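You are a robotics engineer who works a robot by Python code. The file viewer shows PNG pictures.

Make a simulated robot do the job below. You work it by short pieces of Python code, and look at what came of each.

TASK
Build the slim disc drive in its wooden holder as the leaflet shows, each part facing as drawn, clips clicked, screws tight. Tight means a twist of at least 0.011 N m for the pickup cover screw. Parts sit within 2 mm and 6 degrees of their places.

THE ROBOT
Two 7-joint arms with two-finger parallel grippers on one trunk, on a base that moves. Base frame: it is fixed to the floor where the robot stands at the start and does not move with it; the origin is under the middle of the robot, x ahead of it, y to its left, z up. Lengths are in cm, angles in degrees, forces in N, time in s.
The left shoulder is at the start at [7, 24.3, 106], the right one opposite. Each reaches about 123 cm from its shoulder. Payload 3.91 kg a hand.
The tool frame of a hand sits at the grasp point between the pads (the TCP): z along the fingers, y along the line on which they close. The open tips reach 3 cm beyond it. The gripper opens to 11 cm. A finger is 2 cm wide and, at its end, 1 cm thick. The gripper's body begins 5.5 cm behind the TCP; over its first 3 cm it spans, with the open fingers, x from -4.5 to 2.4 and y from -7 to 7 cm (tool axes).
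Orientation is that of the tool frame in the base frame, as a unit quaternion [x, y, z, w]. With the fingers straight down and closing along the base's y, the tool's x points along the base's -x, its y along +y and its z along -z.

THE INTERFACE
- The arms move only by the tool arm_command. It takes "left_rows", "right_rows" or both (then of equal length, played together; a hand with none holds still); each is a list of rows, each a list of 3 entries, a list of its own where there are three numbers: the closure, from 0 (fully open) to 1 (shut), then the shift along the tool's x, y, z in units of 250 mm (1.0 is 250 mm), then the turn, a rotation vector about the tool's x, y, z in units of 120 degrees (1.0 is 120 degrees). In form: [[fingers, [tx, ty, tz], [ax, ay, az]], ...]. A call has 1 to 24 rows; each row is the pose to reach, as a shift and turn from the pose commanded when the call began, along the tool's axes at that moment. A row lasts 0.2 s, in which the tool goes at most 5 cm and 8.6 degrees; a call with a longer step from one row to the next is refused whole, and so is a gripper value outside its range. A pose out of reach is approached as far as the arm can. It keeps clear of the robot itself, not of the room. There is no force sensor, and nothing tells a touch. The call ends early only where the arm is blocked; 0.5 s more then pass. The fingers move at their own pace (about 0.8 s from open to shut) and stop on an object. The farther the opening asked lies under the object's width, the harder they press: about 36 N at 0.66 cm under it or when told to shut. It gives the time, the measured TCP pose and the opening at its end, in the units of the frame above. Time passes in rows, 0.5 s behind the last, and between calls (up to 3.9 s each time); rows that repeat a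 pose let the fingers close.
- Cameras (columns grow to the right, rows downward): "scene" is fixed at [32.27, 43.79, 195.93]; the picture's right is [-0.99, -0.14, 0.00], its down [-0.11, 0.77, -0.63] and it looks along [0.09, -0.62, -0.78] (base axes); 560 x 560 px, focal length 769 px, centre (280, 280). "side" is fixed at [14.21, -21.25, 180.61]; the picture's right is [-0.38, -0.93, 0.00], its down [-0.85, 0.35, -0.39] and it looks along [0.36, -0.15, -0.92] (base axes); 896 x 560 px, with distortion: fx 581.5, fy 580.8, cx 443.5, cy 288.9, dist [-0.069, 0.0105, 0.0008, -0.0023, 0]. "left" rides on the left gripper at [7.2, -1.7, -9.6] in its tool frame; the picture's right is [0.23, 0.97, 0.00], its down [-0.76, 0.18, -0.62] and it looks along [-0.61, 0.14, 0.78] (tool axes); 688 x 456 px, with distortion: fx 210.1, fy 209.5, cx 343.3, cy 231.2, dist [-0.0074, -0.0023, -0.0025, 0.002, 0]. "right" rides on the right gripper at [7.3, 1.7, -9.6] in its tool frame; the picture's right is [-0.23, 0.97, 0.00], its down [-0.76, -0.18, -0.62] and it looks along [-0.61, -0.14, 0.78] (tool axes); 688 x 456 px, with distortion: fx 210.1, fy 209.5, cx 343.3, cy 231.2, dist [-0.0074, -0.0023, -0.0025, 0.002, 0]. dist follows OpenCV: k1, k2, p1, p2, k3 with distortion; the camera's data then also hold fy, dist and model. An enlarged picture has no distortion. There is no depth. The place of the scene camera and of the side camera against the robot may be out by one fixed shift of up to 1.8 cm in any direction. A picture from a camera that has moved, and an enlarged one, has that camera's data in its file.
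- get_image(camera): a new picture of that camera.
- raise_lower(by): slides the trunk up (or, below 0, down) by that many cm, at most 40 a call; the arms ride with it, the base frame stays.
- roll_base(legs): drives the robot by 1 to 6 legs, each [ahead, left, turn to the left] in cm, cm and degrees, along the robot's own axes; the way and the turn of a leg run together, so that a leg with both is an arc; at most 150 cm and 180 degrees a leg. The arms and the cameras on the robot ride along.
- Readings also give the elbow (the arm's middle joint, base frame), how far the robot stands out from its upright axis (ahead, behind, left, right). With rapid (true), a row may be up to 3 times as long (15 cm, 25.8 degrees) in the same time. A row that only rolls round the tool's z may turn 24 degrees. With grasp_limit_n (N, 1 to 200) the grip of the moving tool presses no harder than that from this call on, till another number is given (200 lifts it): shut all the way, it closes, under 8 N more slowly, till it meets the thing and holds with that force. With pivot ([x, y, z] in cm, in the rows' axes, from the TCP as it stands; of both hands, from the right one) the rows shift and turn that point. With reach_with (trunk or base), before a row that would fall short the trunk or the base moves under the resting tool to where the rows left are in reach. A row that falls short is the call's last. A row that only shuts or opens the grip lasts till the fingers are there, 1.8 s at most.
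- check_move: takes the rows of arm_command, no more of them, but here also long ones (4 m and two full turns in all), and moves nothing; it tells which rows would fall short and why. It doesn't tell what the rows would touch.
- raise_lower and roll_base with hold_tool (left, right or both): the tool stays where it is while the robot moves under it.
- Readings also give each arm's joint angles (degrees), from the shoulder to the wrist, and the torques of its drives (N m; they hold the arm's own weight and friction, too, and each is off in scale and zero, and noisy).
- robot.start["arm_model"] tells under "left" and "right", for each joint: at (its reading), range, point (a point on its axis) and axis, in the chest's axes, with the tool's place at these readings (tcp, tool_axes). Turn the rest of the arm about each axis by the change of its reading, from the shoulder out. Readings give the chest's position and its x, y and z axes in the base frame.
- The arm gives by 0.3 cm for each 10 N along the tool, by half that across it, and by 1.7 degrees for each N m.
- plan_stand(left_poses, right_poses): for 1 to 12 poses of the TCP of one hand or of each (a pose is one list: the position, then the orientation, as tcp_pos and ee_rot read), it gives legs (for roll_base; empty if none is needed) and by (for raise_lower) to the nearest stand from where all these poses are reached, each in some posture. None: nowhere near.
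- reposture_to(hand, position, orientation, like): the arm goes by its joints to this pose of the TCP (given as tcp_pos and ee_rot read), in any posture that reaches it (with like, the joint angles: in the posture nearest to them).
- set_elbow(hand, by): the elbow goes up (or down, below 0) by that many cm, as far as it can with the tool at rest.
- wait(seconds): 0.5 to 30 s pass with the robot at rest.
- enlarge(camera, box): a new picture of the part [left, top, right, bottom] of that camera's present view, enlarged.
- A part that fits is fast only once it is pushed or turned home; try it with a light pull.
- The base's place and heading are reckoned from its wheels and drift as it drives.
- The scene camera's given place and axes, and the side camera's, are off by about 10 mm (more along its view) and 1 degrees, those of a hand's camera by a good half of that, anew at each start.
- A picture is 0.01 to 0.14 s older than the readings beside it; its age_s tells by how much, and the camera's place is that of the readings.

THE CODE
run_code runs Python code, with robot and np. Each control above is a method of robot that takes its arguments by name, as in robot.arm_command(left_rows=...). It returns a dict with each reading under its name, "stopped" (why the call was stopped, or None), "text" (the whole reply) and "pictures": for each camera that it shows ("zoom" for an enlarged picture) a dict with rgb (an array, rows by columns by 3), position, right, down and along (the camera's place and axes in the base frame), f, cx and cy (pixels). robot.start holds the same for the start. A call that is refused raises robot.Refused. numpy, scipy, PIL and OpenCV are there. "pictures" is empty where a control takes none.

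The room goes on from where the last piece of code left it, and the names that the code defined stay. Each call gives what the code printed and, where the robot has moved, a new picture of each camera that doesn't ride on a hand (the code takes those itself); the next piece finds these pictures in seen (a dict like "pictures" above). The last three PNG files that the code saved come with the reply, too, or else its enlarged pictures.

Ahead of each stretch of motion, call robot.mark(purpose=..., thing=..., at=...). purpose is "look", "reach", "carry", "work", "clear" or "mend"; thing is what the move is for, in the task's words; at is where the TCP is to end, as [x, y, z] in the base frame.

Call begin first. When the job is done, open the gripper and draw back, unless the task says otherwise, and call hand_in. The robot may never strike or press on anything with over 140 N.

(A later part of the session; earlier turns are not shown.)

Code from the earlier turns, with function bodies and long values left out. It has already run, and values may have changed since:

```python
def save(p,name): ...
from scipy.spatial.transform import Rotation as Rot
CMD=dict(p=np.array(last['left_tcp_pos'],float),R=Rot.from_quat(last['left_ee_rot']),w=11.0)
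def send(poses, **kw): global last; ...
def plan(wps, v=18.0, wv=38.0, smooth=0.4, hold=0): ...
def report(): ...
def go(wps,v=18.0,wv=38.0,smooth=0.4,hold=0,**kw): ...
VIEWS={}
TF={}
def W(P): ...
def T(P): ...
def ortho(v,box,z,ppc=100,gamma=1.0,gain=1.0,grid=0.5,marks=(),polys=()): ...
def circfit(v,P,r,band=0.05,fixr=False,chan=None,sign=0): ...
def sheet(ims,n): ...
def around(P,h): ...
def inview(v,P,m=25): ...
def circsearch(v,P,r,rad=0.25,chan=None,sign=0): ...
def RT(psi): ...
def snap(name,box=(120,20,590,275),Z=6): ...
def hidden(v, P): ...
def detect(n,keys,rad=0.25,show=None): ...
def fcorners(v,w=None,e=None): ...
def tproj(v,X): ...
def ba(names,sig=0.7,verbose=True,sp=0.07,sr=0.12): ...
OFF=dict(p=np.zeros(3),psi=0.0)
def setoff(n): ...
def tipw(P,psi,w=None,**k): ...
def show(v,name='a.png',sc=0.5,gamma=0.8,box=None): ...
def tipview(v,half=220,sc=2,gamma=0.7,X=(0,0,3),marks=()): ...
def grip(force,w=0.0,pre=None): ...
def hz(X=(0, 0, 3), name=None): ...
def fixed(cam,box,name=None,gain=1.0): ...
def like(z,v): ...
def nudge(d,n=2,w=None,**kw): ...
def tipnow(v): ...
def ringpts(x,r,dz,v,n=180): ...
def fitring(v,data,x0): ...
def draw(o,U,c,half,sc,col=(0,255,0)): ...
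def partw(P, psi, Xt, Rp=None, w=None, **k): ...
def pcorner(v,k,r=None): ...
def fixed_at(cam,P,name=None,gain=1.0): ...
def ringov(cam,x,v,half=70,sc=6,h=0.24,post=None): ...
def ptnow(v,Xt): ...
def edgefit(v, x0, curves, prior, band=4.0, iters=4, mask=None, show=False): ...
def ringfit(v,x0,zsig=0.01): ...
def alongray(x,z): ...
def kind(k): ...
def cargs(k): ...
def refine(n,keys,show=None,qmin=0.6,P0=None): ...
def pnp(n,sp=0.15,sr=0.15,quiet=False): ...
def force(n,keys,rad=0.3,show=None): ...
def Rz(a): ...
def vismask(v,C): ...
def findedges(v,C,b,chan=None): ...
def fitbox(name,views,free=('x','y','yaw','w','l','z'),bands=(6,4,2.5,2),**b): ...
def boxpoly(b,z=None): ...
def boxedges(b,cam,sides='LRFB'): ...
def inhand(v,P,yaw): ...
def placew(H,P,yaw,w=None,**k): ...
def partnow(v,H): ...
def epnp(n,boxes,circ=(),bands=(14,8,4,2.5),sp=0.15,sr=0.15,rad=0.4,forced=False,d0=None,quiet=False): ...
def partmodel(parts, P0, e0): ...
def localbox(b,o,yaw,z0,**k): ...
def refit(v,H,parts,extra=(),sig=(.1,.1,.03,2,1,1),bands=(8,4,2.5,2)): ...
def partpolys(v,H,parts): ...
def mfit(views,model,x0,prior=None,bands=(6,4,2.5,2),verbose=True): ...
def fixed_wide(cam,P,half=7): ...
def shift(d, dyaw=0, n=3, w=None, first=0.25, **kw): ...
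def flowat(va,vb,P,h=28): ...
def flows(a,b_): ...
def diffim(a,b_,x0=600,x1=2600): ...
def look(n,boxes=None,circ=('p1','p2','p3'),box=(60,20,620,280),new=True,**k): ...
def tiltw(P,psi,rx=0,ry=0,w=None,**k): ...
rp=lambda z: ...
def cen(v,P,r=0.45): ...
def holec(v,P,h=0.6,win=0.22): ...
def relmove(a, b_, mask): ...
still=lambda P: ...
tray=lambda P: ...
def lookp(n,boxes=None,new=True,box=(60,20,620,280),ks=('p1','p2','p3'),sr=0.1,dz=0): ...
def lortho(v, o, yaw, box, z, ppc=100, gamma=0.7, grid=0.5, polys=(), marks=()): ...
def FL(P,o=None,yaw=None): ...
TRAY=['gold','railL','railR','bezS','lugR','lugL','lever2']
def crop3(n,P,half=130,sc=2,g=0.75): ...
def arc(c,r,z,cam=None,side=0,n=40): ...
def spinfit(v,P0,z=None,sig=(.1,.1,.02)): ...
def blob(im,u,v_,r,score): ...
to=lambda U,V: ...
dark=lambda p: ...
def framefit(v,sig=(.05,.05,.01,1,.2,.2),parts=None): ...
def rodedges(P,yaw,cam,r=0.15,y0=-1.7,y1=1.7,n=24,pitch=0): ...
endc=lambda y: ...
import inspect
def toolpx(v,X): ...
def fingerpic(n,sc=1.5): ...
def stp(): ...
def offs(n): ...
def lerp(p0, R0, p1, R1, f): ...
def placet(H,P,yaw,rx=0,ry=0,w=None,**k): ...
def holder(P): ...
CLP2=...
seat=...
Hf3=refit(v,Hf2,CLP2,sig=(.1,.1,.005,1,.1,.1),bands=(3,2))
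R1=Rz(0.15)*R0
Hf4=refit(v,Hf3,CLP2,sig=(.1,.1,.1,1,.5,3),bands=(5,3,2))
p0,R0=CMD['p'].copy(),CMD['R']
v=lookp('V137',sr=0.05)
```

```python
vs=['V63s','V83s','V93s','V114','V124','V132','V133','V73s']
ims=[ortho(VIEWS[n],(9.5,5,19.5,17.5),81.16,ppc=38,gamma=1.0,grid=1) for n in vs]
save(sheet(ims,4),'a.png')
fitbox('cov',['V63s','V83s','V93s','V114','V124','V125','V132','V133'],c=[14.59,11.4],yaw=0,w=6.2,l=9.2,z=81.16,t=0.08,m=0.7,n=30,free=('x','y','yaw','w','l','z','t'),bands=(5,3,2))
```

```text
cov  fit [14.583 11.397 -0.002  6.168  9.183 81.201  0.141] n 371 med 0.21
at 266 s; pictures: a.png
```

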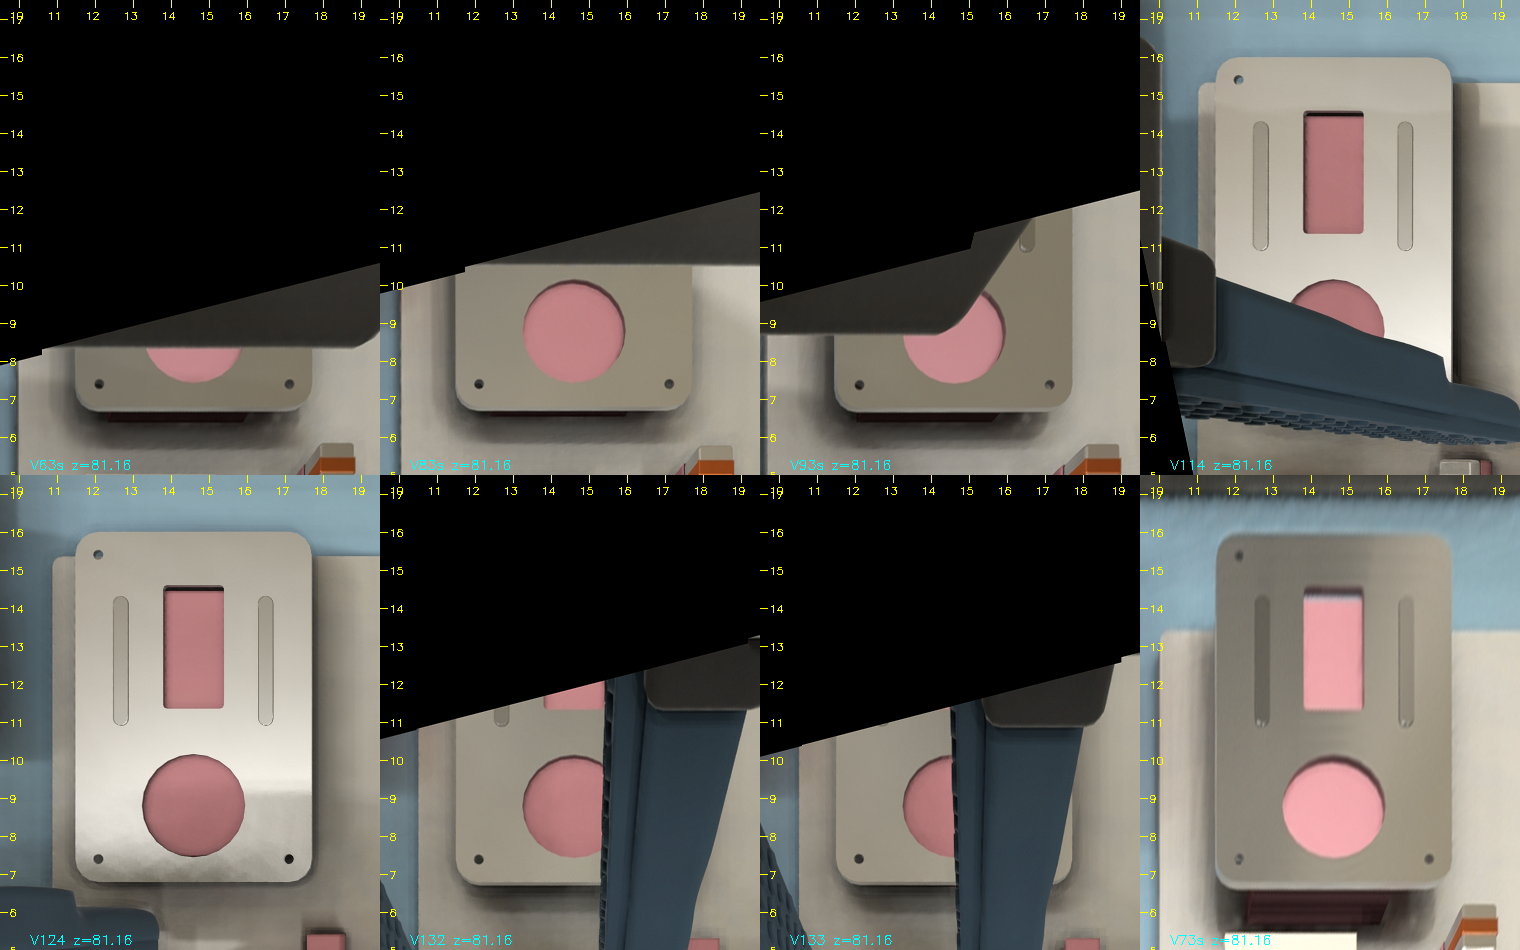

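```python
p0,R0=CMD['p'].copy(),CMD['R']; dn=p0+TF['R'].apply([0.01,0.03,-0.20])
robot.mark(purpose='clear',thing='rod clamp',at=list(map(float,dn+[0,0,1.4])))
send([(dn,R0,2.9),(dn,R0,2.9),(dn,R0,3.65),(dn,R0,3.65)],grasp_limit_n=12)
OFF['p']=np.array([-0.16,-0.12,0.07])
hov=tipw([14.585,11.4,81.6],0,7.0,v=7)
up=dict(p=dn+[0,0,1.8],R=R0,w=3.7,v=8)
rows=plan([up,tipw([7,2.5,84.0],0,5.5),tipw([14.0,10.4,83.4],0,7.0),hov],18,38,0.4,1)
send(rows[:2])
robot.mark(purpose='reach',thing='pickup cover',at=list(map(float,hov['p'])))
send(rows[2:]); report()
v=snap('V138',(60,20,620,280)); epnp('V138',['matR'],['ch1','ch2','ch3'],sr=0.08)
cv_=[boxpoly(dict(c=[14.587,11.4],yaw=0,w=6.2,l=9.2,z=81.16))]
save(ortho(v,(10,6,19.5,17),81.16,ppc=90,gamma=1.0,polys=cv_),'a.png')
save(fixed_wide('side',[0,1,81.5]),'b.png')
```

```text
t 270.9 tcp [ 47.82 -50.07  84.68] yaw -25.07 w 7.22 | meas-cmd [0.056 0.128 0.15 ] rot [0.162 0.199 0.104] | elbow [62.35, -1.57, 111.31] q [78.7, -2.9, -97.5, 89.0, -101.4, 82.6, -93.4] tq [57.93, -4.66, 28.96, 8.23, -0.38, 0.2, -0.38]
V138 {'matR': [0.0, 0.0], 'ch1': 1.6, 'ch2': 0.2, 'ch3': 0.4} sd 0.011
  tip [14.635 11.452 81.584] psi 0.13 axis [-0.033 -0.296] tip-cmdtip [-0.11  -0.068  0.054] true-read [ 0.031 -0.049 -0.096] [-0.005  0.055 -0.072]
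at 271 s; pictures: scene, side, a.png, b.png
```

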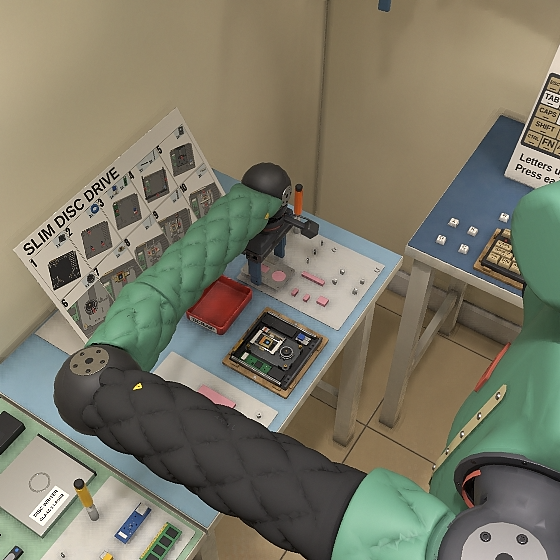

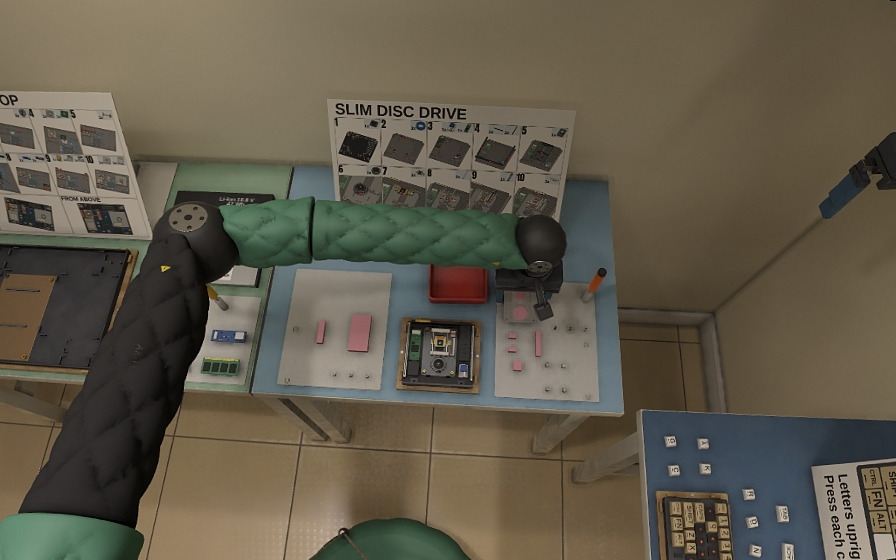

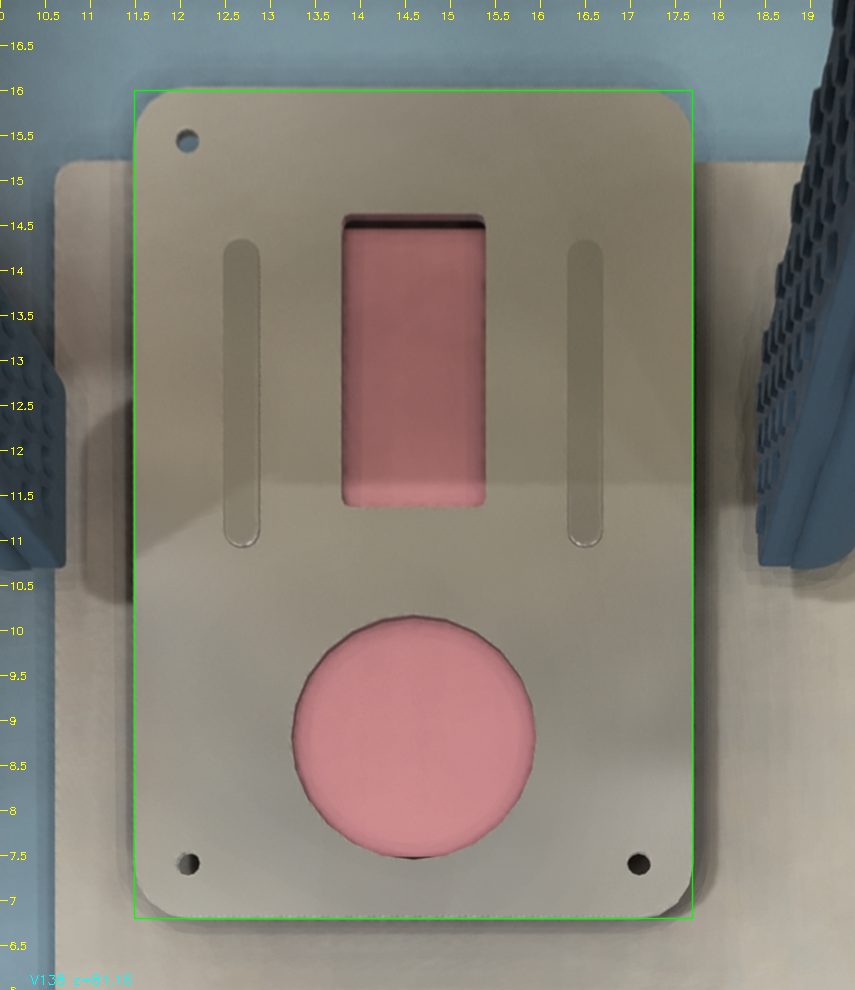

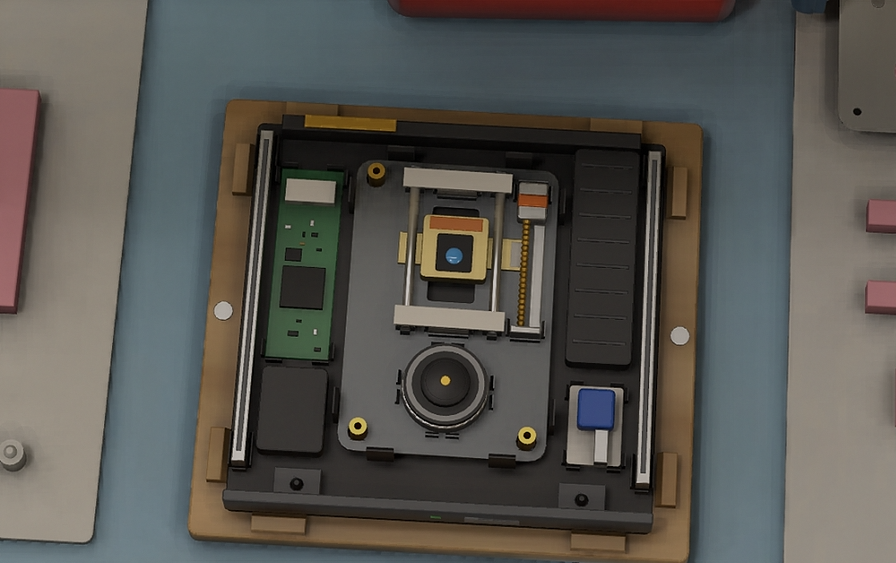

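```python
d=np.array([-0.035,-0.04,-0.69]); p0=CMD['p'].copy(); R0=CMD['R']; R1=Rz(-0.1)*R0
robot.mark(purpose='reach',thing='pickup cover',at=list(map(float,p0+TF['R'].apply(d))))
rows=[(p0+TF['R'].apply([d[0],d[1],d[2]*f]),R1,w) for f,w in((0.45,7.0),(0.85,6.8),(1,6.6),(1,6.4),(1,5.85),(1,5.85),(1,5.85))]
send(rows,grasp_limit_n=14); report()
v=snap('V139',(60,20,620,280)); epnp('V139',['matR'],[],sr=0.08,d0=VIEWS['V138']['d'],bands=(10,6,3))
save(ortho(v,(10,6,19.5,17),81.16,ppc=90,gamma=1.0,polys=cv_),'a.png')
```

```text
t 272.8 tcp [ 47.8  -50.05  83.97] yaw -24.96 w 6.1 | meas-cmd [0.058 0.099 0.13 ] rot [0.    0.    0.316] | elbow [62.37, -1.8, 111.0] q [78.5, -3.0, -98.0, 88.8, -102.0, 82.3, -93.3] tq [58.05, -4.89, 30.35, 6.78, -0.52, 0.15, -0.27]
V139 {'matR': [0.1, 0.5]} sd 0.137
  tip [14.57  11.493 80.883] psi 0.17 axis [-0.007  0.048] tip-cmdtip [-0.14   0.013  0.043] true-read [-0.025  0.    -0.087] [-0.014 -0.046 -0.142]
at 273 s; pictures: scene, side, a.png
```

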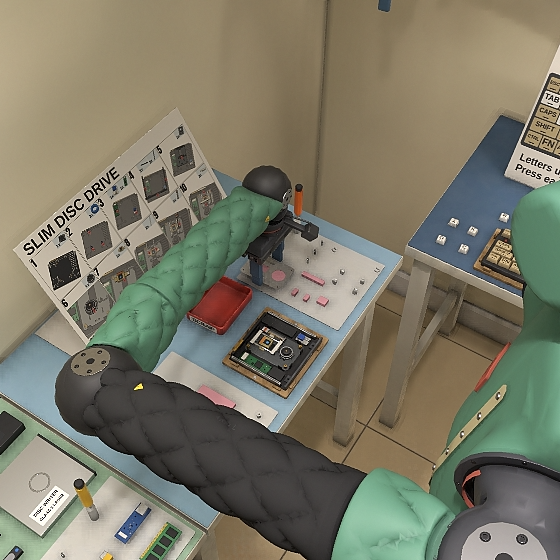

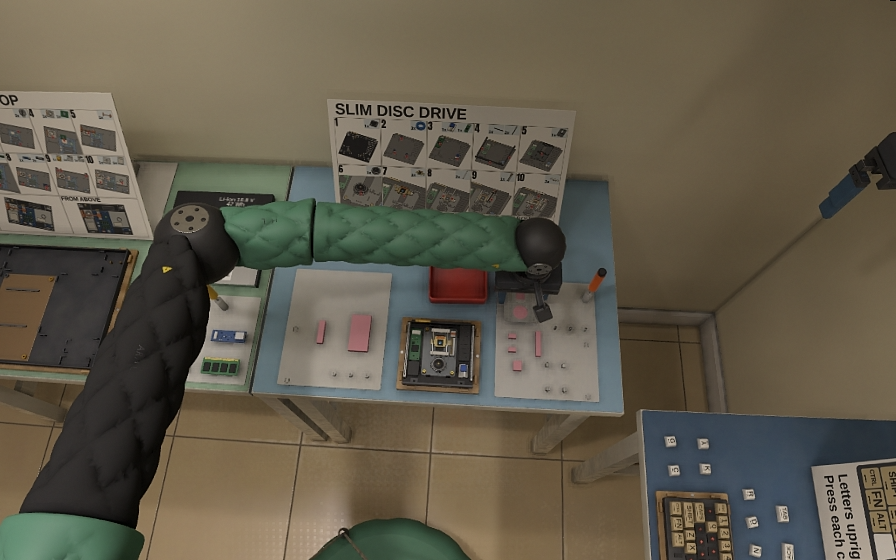

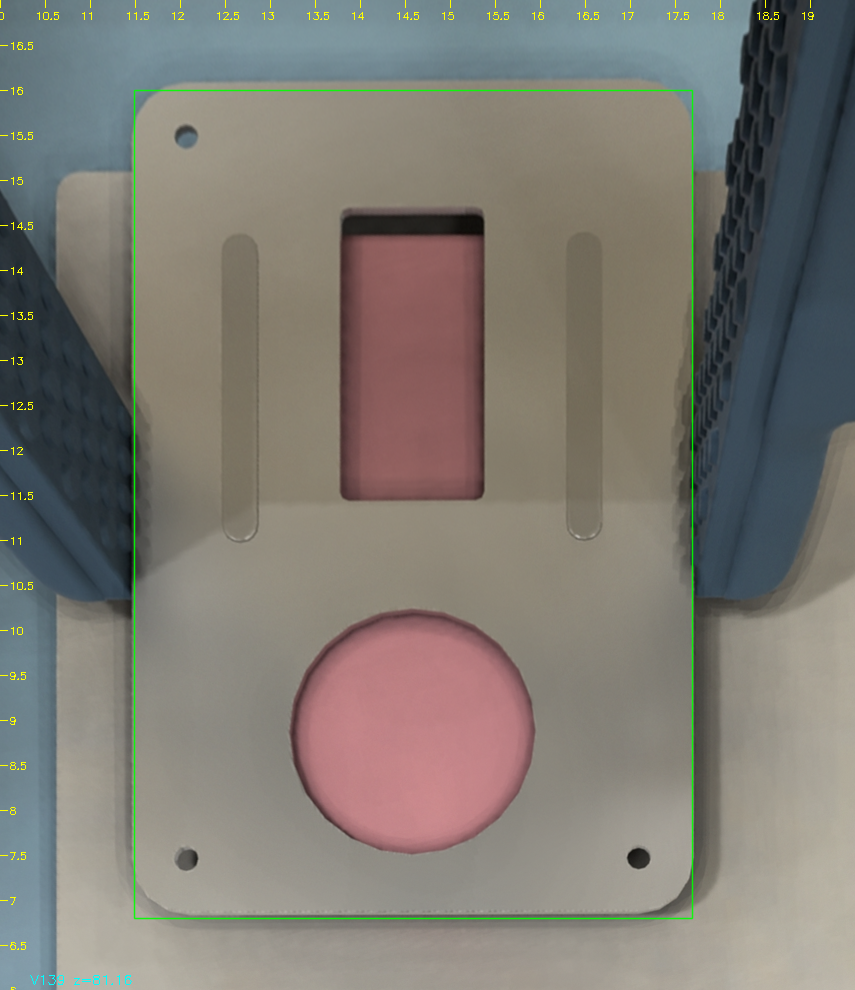

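```python
COV=[dict(c=[0,0],yaw=0,w=6.2,l=9.2,z=0.0,t=0.0,m=0.7,n=30,sides='LRB'),dict(c=[0,1.6],yaw=0,w=1.6,l=3.2,z=0.0,t=0.0,m=0.2,n=12,sides='F')]
def covmodel(P0,e0):
    pm=partmodel(COV,P0,e0)
    def model(x,cam):
        R=Rot.from_euler('zyx',np.array(e0)+x[3:6],degrees=True); P=P0+x[:3]; out=pm(x,cam)
        a=np.linspace(np.pi*1.1,np.pi*1.9,24); out.append(P+R.apply(np.c_[1.35*np.cos(a),-2.6+1.35*np.sin(a),0*a]))
        for h in((-2.5,4),(-2.5,-4),(2.5,-4)):
            a=np.linspace(0,2*np.pi,20); out.append(P+R.apply(np.c_[h[0]+0.13*np.cos(a),h[1]+0.13*np.sin(a),0*a]))
        return out
    return model
def covfit(v,H,sig=(.1,.1,.05,1,.3,.3),bands=(8,4,2.5,2)):
    P,e=partnow(v,H); x=mfit([v],covmodel(P,e),np.zeros(6),prior=lambda x:x/np.array(sig),bands=bands)
    P=P+x[:3]; R=Rot.from_euler('zyx',e+x[3:],degrees=True)
    return (v['tR'].inv().apply(W(P)-v['tp']),v['tR'].inv()*TF['R']*R)
H8=covfit(VIEWS['V138'],inhand(VIEWS['V138'],[14.587,11.4,81.16],0)); print(partnow(VIEWS['V138'],H8))
v=VIEWS['V139']; Hv=covfit(v,inhand(v,[14.575,11.46,81.17],0.1)); print(partnow(v,Hv),Hv[0])
OFF['p']=np.array([-0.10,-0.05,0.05])
hov=placew(Hv,[0,0.4,82.28],0,v=6)
robot.mark(purpose='carry',thing='pickup cover',at=list(map(float,hov['p'])))
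go([placew(Hv,[14.53,11.4,82.2],0,v=7),placew(Hv,[13.8,8.5,84.0],0),placew(Hv,[9,2.5,84.3],0),placew(Hv,[0.8,0.5,83.7],0),placew(Hv,[0.02,0.4,83.0],0,v=8),hov],hold=1)
v=lookp('V140',ks=(),sr=0.05)
Hv2=covfit(v,Hv); print(partnow(v,Hv2),Hv2[0])
save(ortho(v,(-6.5,-6.5,6.5,6.5),81.96,ppc=80,gamma=0.7,polys=[boxpoly(dict(c=[0,0.4],yaw=0,w=6.3,l=9.3,z=81.96))]),'a.png')
```

```text
fit [ 0.01  -0.003  0.045  0.019  0.08  -0.04 ] n 166 med 0.16
(array([14.597, 11.397, 81.205]), array([ 0.019,  0.08 , -0.04 ]))
  fit [ 0.011 -0.016  0.067 -0.035 -0.353 -0.17 ] n 148 med 0.12
(array([14.586, 11.444, 81.237]), array([ 0.065, -0.353, -0.17 ])) [ 0.049 -0.016  2.646]
t 275.1 tcp [ 44.2  -32.    85.06] yaw -25.18 w 6.1 | meas-cmd [0.16  0.245 0.184] rot [ 0.302  0.114 -0.115] | elbow [66.72, 12.32, 111.38] q [79.1, 13.0, -100.3, 114.8, -105.5, 83.4, -82.9] tq [53.43, -2.54, 28.15, 9.64, -0.3, 0.24, -0.45]
V140 {'gold': [0.5, 0.8, 0.2, 0.2], 'railL': [0.2, 0.3, 0.4], 'railR': [0.3, 0.4, 0.3], 'bezS': [1.0, 0.4], 'lugR': [1.7, 0.1, None], 'lugL': [0.4, 0.7, None], 'lever2': [1.0, 0.6, 0.0]} sd 0.008
  tip [-0.134  0.529 81.916] psi 0.18 axis [-0.512  0.095] tip-cmdtip [-0.216  0.029  0.039] true-read [ 0.082 -0.004 -0.144] [-0.112 -0.069  0.083]
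  fit [ 0.002 -0.003  0.01  -0.002 -0.02  -0.025] n 156 med 0.23
(array([-0.113,  0.476, 82.28 ]), array([ 0.066,  0.132, -0.147])) [ 0.052 -0.018  2.636]
at 275 s; pictures: scene, side, a.png
```

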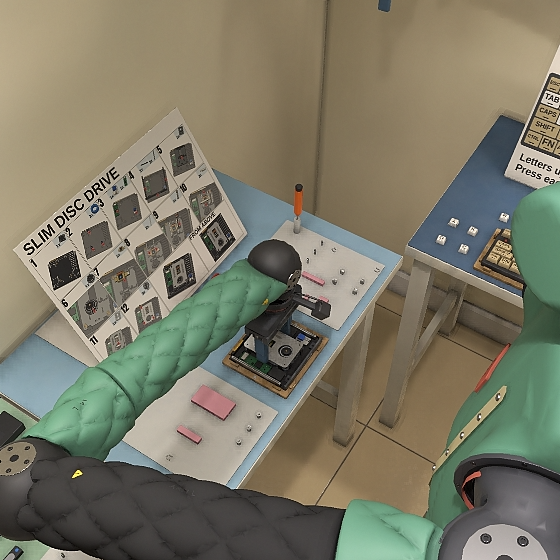

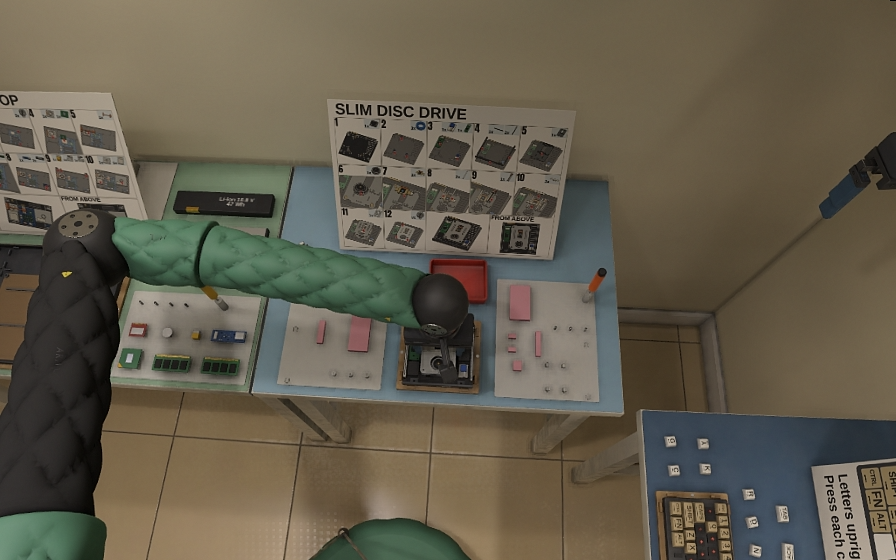

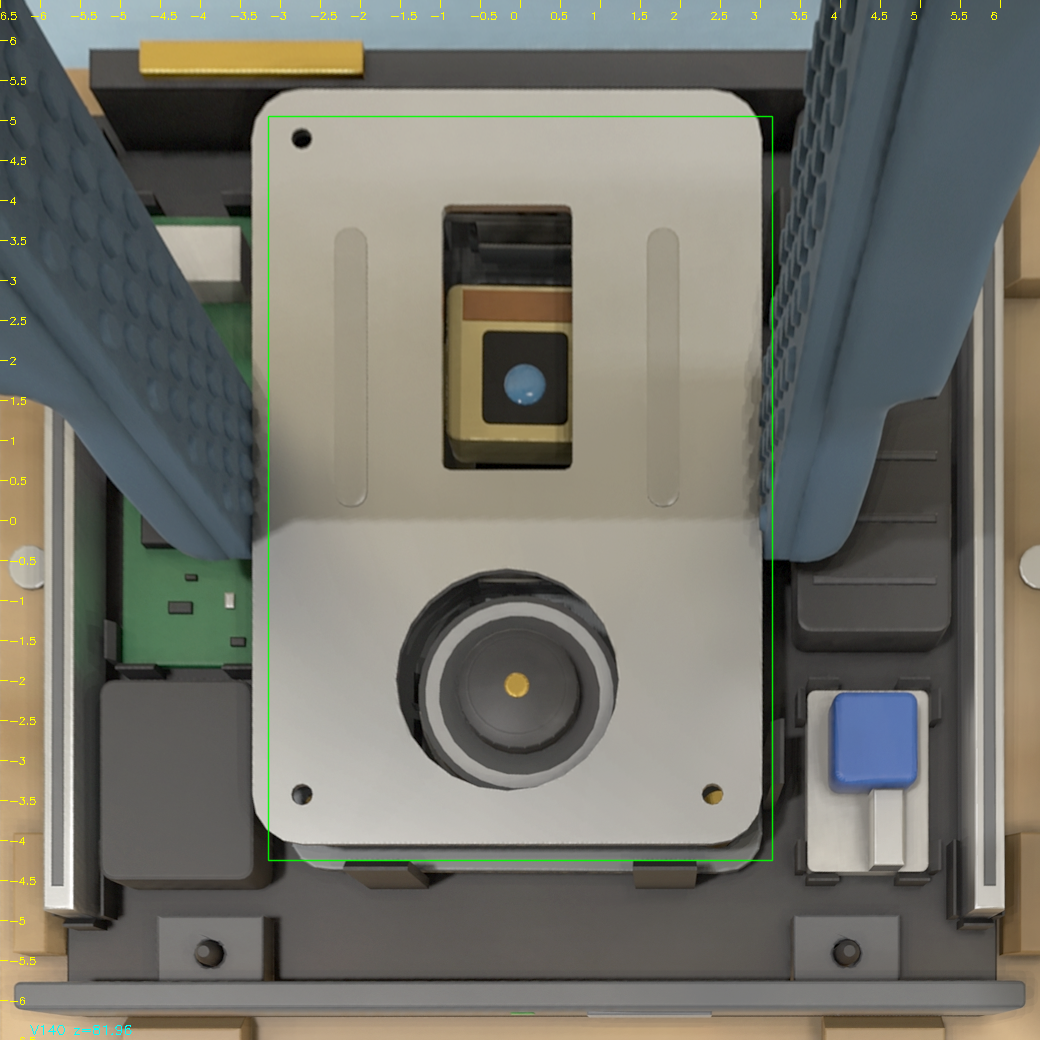

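```python
d=[0.085,-0.06,-0.30]
robot.mark(purpose='carry',thing='pickup cover',at=list(map(float,CMD['p']+TF['R'].apply(d))))
shift(d,-0.05,n=5,first=0.05)
v=lookp('V141',ks=(),sr=0.05)
Hv3=covfit(v,Hv2,bands=(4,2.5,2)); print(partnow(v,Hv3),Hv3[0])
save(ortho(v,(-4,-5,4,6),81.97,ppc=110,gamma=0.7,polys=[boxpoly(dict(c=[0,0.4],yaw=0,w=6.3,l=9.3,z=81.96))]),'a.png')
```

```text
t 276.2 tcp [ 44.02 -32.18  84.79] yaw -25.18 w 6.1 | meas-cmd [0.07  0.117 0.214] rot [ 0.19   0.139 -0.065] | elbow [66.7, 12.22, 111.14] q [79.0, 12.8, -100.4, 114.7, -105.7, 83.3, -82.7] tq [52.72, -2.4, 28.13, 8.91, -0.24, 0.29, -0.41]
V141 {'gold': [0.2, 0.6, 0.2, 0.2], 'railL': [0.3, 0.1, 0.3], 'railR': [0.3, 0.3, 0.3], 'bezS': [1.0, 0.3], 'lugR': [1.7, 0.6, None], 'lugL': [0.1, 0.7, None], 'lever2': [0.9, 0.8, 0.1]} sd 0.008
  tip [ 0.042  0.404 81.694] psi 0.19 axis [-0.412  0.161] tip-cmdtip [-0.125 -0.036  0.118] true-read [ 0.014 -0.047 -0.096] [-0.119 -0.11   0.101]
  fit [-0.001  0.001  0.004 -0.007 -0.027  0.026] n 151 med 0.24
(array([ 0.062,  0.351, 82.062]), array([ 0.077,  0.004, -0.055])) [ 0.051 -0.017  2.632]
at 276 s; pictures: scene, side, a.png
```

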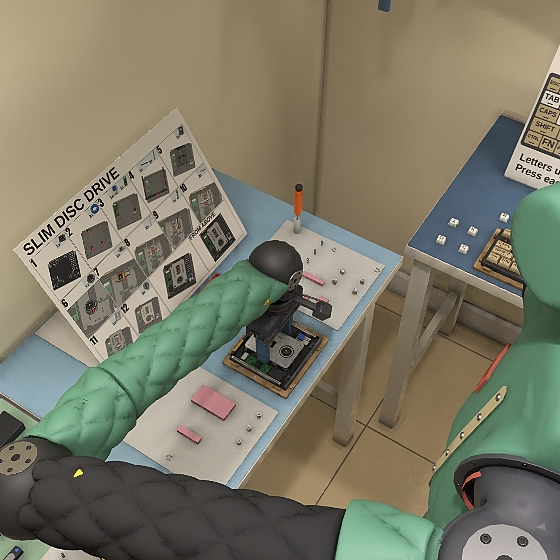

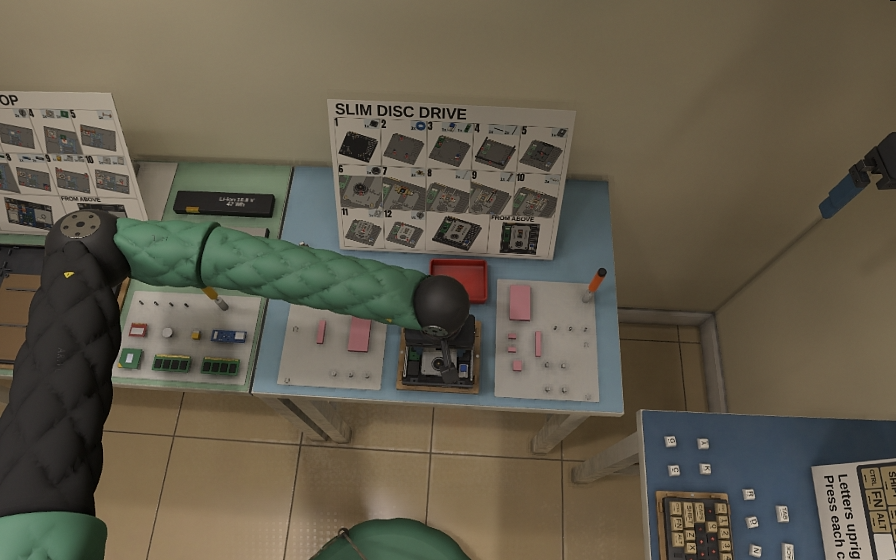

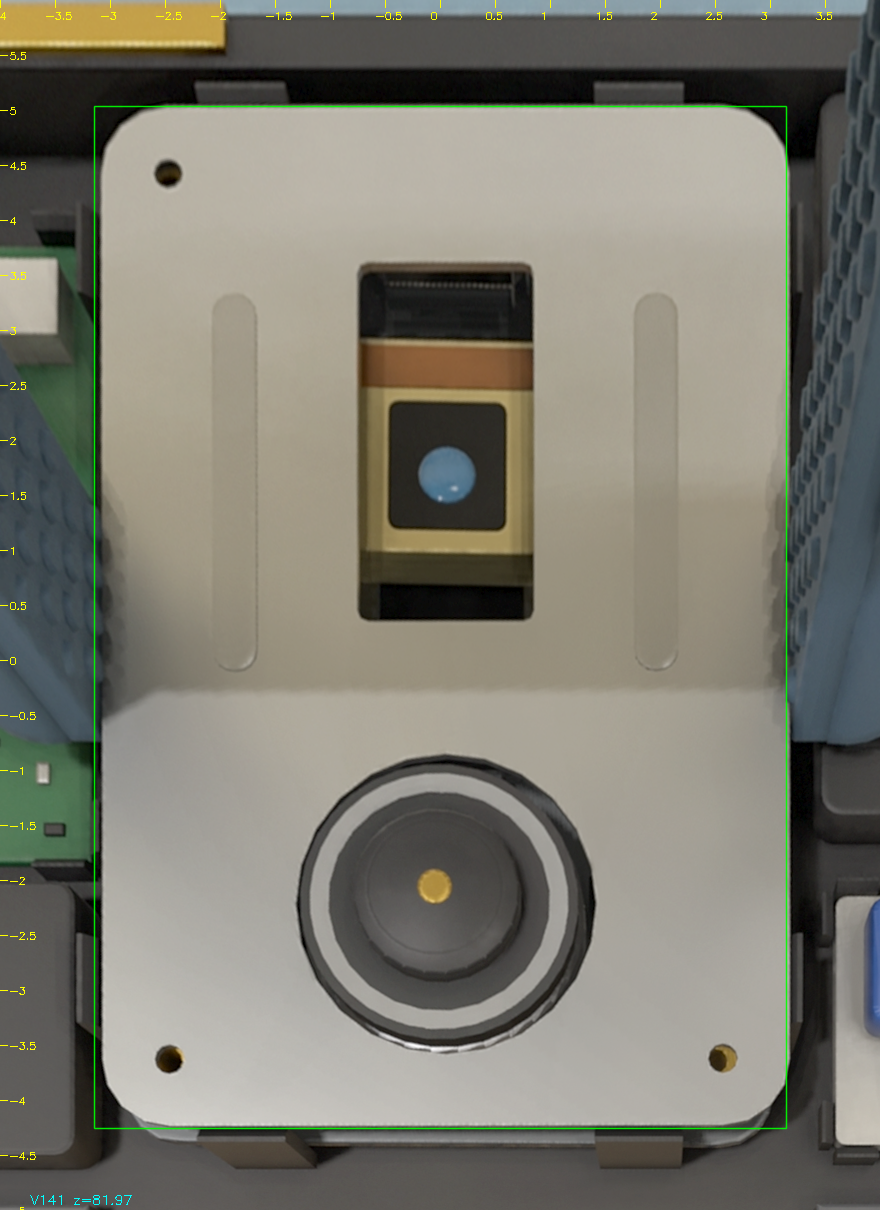

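```python
d=[-0.045,0.04,-0.13]
robot.mark(purpose='carry',thing='pickup cover',at=list(map(float,CMD['p']+TF['R'].apply(d))))
shift(d,0,n=3,first=0.3)
v=lookp('V142',ks=(),sr=0.05)
Hv4=covfit(v,Hv3,bands=(4,2.5,2)); print(partnow(v,Hv4),Hv4[0])
save(ortho(v,(-4,-5,4,6),81.97,ppc=110,gamma=0.7,polys=[boxpoly(dict(c=[0,0.4],yaw=0,w=6.3,l=9.3,z=81.96))]),'a.png')
def holes(v,z=81.87,h=0.35,ppc=500): return sheet([ortho(v,(x-h,y-h,x+h,y+h),z,ppc=ppc,gamma=0.7,grid=0.1*2,marks=[(x,y)]) for x,y in((-2.5,4.4),(-2.5,-3.6),(2.5,-3.6))],3)
save(holes(v),'b.png')
```

```text
t 276.9 tcp [ 44.03 -32.01  84.78] yaw -25.18 w 6.1 | meas-cmd [0.025 0.263 0.334] rot [ 0.302  0.114 -0.065] | elbow [66.7, 12.22, 111.14] q [78.9, 12.8, -100.5, 114.6, -105.8, 83.3, -82.9] tq [50.9, -2.81, 23.81, 7.98, -0.46, -0.15, -0.52]
V142 {'gold': [1.7, 0.5, 0.2, 0.1], 'railL': [1.1, 1.0, 1.5], 'railR': [0.7, 0.5, 0.2], 'bezS': [0.2, 1.2], 'lugR': [0.2, 0.1, None], 'lugL': [0.3, 1.7, 2.1], 'lever2': [1.4, 0.6, 0.5]} sd 0.009
  tip [-0.01   0.414 81.698] psi -0.01 axis [-0.613 -0.856] tip-cmdtip [-0.132 -0.066  0.252] true-read [ 0.129  0.08  -0.082] [ 0.386  0.75  -0.09 ]
  fit [-0.     0.001  0.    -0.005 -0.009  0.084] n 153 med 0.23
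(array([ 0.01 ,  0.369, 82.067]), array([-0.119,  0.197, -0.99 ])) [ 0.05  -0.017  2.632]
at 277 s; pictures: scene, side, a.png, b.png
```

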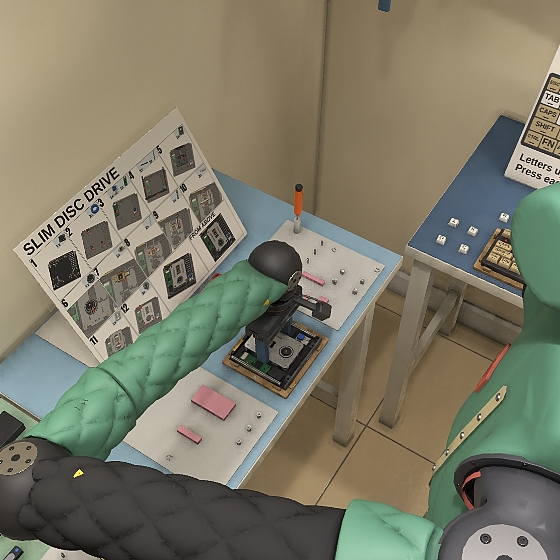

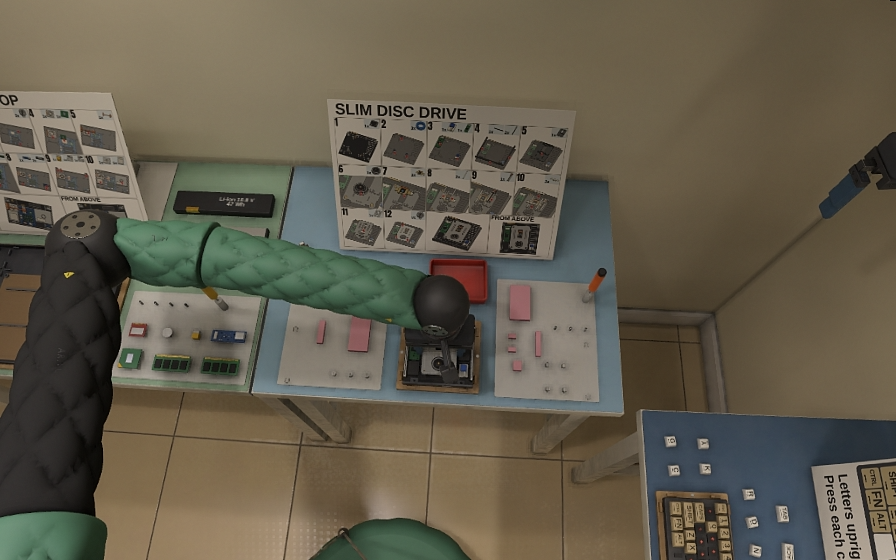

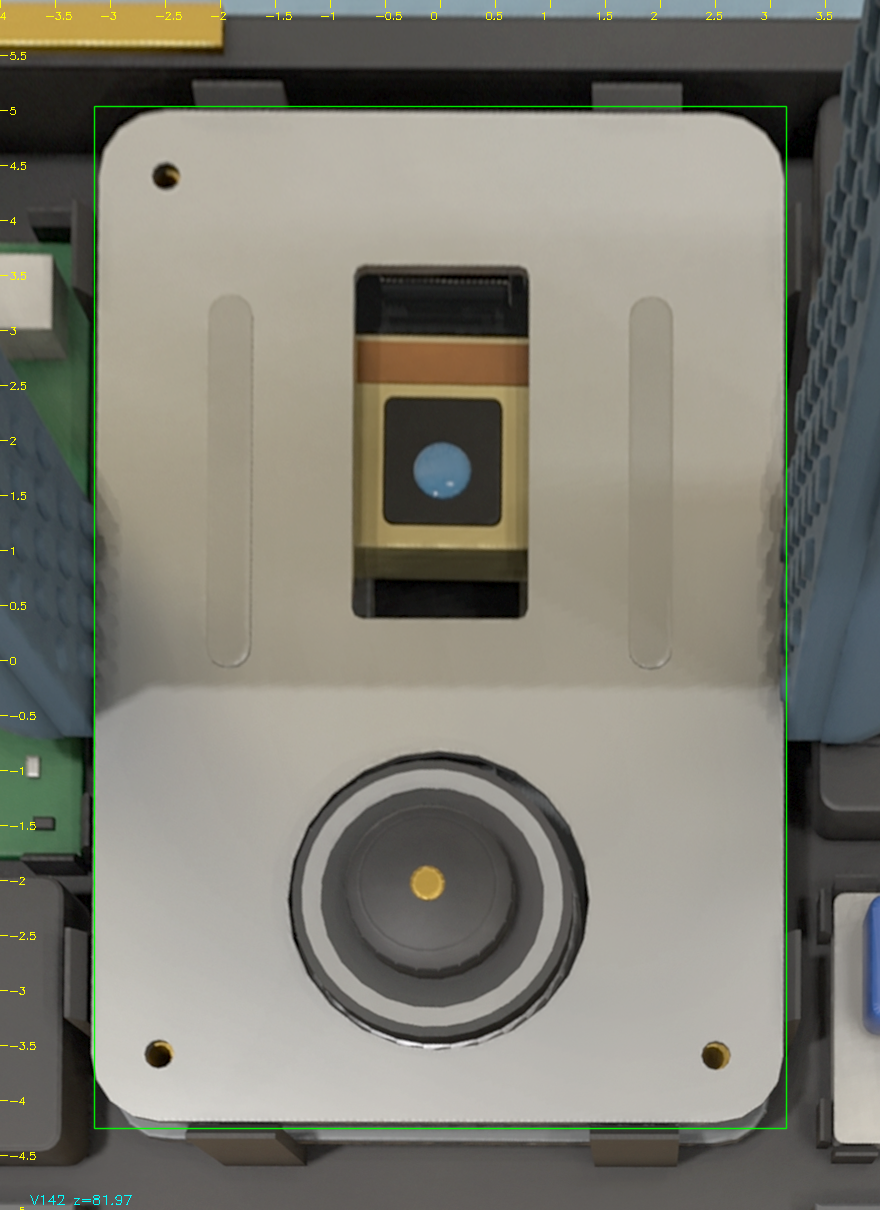

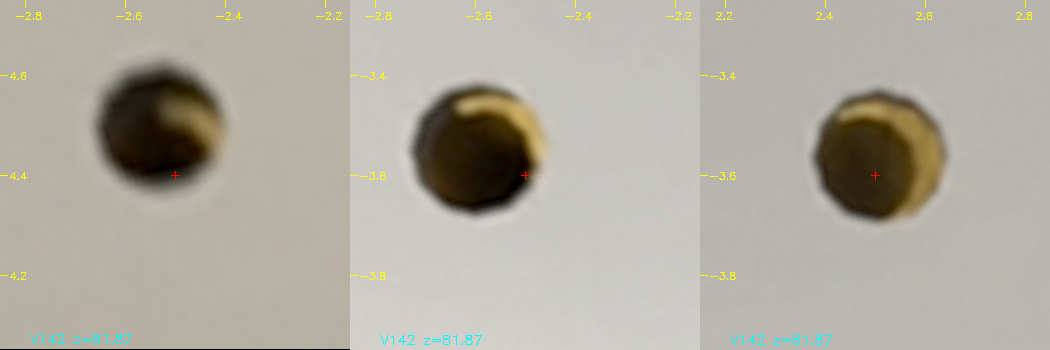

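```python
print(relmove('V141','V142',still), relmove('V141','V142',lambda P: 81.4 if (3.4<abs(P[0])<6.2 and -6<P[1]<-1) or (abs(P[0])<6 and -6.2<P[1]<-4.4) else None))
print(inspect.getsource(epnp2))
v=VIEWS['V142']; v1=VIEWS['V141']
d=np.r_[v1['tp']-v['tcp'],np.degrees((v1['tR']*v['R'].inv()).as_rotvec())]
epnp2('V142',TRAY,{},d,(4,2.5,2),sr=0.05)
print(partnow(v,Hv4))
save(np.vstack([holes(v1),holes(v)]),'a.png')
save(np.vstack([ortho(w_,(-3.8,-4.8,3.8,-2.2),81.97,ppc=170,gamma=0.6) for w_ in(v1,v)]+[ortho(w_,(-3.8,3,3.8,5.6),81.97,ppc=170,gamma=0.6) for w_ in(v,)]),'b.png')
```

```text
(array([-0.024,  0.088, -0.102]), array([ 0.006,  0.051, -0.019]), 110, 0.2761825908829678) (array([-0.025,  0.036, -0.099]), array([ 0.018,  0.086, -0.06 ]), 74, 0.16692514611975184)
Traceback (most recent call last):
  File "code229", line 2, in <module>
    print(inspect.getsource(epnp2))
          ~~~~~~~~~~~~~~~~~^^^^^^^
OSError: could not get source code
at 277 s; pictures: none, as the robot has not moved
```

```python
v=VIEWS['V142']; v1=VIEWS['V141']
tp=v1['tp']+TF['R'].apply([-0.025,0.036,-0.099])
d=np.r_[tp-v['tcp'],np.degrees((v1['tR']*v['R'].inv()).as_rotvec())]
epnp2('V142',TRAY,{},d,(3,2.5,2),sr=0.05)
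print(partnow(v,Hv4))
save(np.vstack([holes(v1),holes(v)]),'a.png')
save(np.vstack([ortho(w_,(-3.8,-4.8,3.8,-2.2),81.97,ppc=170,gamma=0.6) for w_ in(v1,v)]+[ortho(w_,(-3.8,3,3.8,5.6),81.97,ppc=170,gamma=0.6) for w_ in(v,)]),'b.png')
```

```text
V142 {'gold': [0.1, 0.8, 0.1, 0.2], 'railL': [0.3, 0.3, 0.3], 'railR': [0.3, 0.3, 0.2], 'bezS': [1.5, 0.4], 'lugR': [0.3, 0.3, None], 'lugL': [0.7, 0.7, None], 'lever2': [0.5, 0.3, 0.1]} sd 0.006
  tip [ 0.021  0.44  81.59 ] psi 0.15 axis [-0.588  0.123] tip-cmdtip [-0.1   -0.04   0.144] true-read [ 0.16   0.055 -0.19 ] [-0.055 -0.126  0.06 ]
(array([ 0.042,  0.389, 81.958]), array([ 0.032,  0.171, -0.009]))
at 277 s; pictures: a.png, b.png
```

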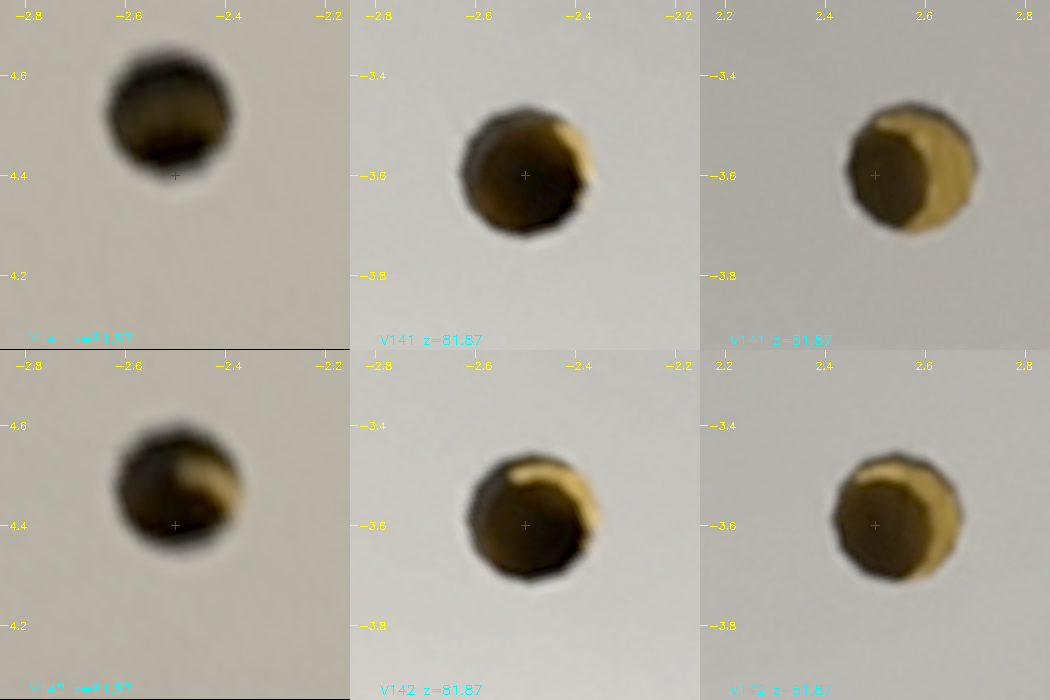

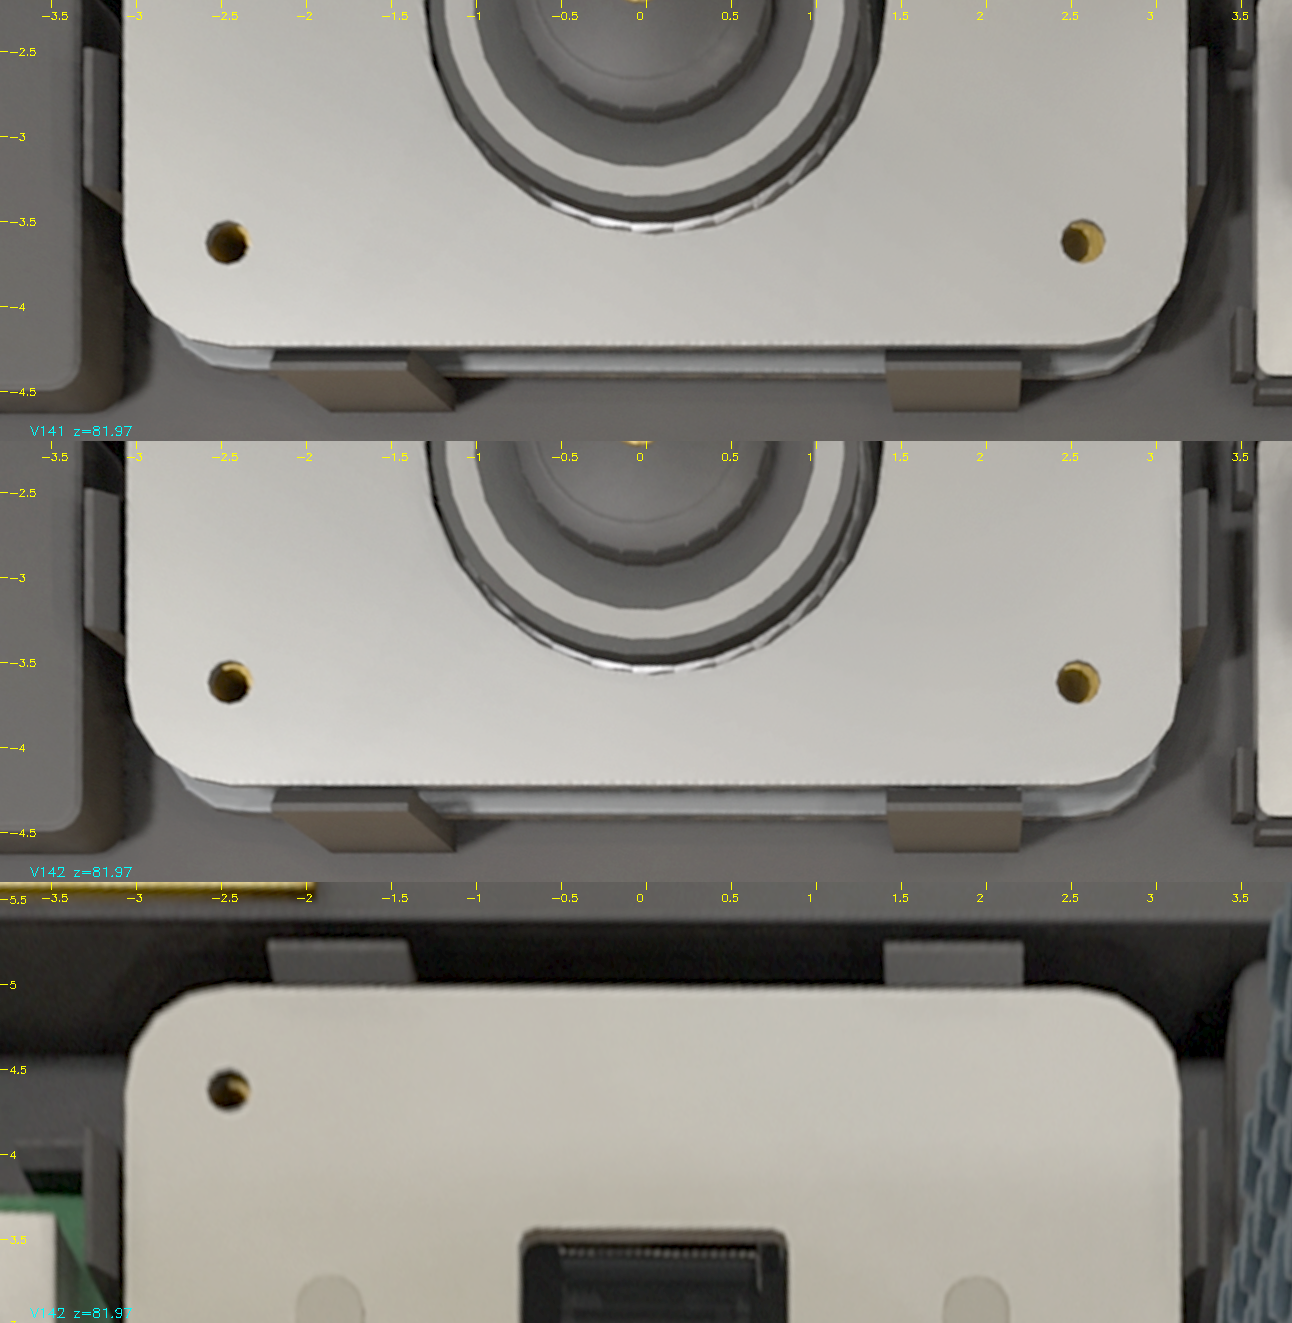

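```python
d=[-0.035,0.0,0.11]
robot.mark(purpose='carry',thing='pickup cover',at=list(map(float,CMD['p']+TF['R'].apply(d))))
nudge(d,2)
def looktrack(n,prev,mask=None):
    v=snap(n,(60,20,620,280)); v1=VIEWS[prev]
    dp,dr,_,_=relmove(prev,n,mask or (lambda P: 81.4 if (3.4<abs(P[0])<6.2 and -6<P[1]<-1) or (abs(P[0])<6 and -6.2<P[1]<-4.4) else None))
    R=Rot.from_rotvec(np.radians(TF['R'].apply(dr)))*v1['tR']; tp=v1['tp']+v1['tR'].apply([0,0,3])+TF['R'].apply(dp)-R.apply([0,0,3])
    epnp2(n,TRAY,{},np.r_[tp-v['tcp'],np.degrees((R*v['R'].inv()).as_rotvec())],(3,2.5,2),sr=0.05); return v
v=looktrack('V143','V142')
Hv5=covfit(v,Hv4,bands=(4,2.5,2)); print(partnow(v,Hv5),Hv5[0])
save(holes(v),'a.png')
```

```text
t 277.6 tcp [ 44.04 -31.96  84.78] yaw -25.18 w 6.1 | meas-cmd [0.02  0.281 0.224] rot [ 0.302  0.114 -0.065] | elbow [66.88, 12.11, 111.35] q [79.0, 12.8, -100.5, 114.6, -105.8, 83.2, -82.9] tq [52.57, -3.59, 27.27, 8.27, -0.18, 0.09, -0.5]
V143 {'gold': [0.1, 0.9, 0.0, 0.2], 'railL': [0.2, 0.2, 0.3], 'railR': [0.2, 0.4, 0.2], 'bezS': [1.4, 0.3], 'lugR': [1.1, 0.2, None], 'lugL': [1.0, 0.7, None], 'lever2': [0.7, 0.4, 0.0]} sd 0.006
  tip [-0.041  0.441 81.589] psi 0.14 axis [-0.58   0.124] tip-cmdtip [-0.128 -0.039  0.033] true-read [ 0.146  0.068 -0.191] [-0.064 -0.124  0.052]
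  fit [-0.    -0.001  0.     0.005 -0.027  0.029] n 148 med 0.25
(array([-0.021,  0.389, 81.957]), array([0.028, 0.136, 0.021])) [ 0.051 -0.016  2.632]
at 278 s; pictures: scene, side, a.png
```

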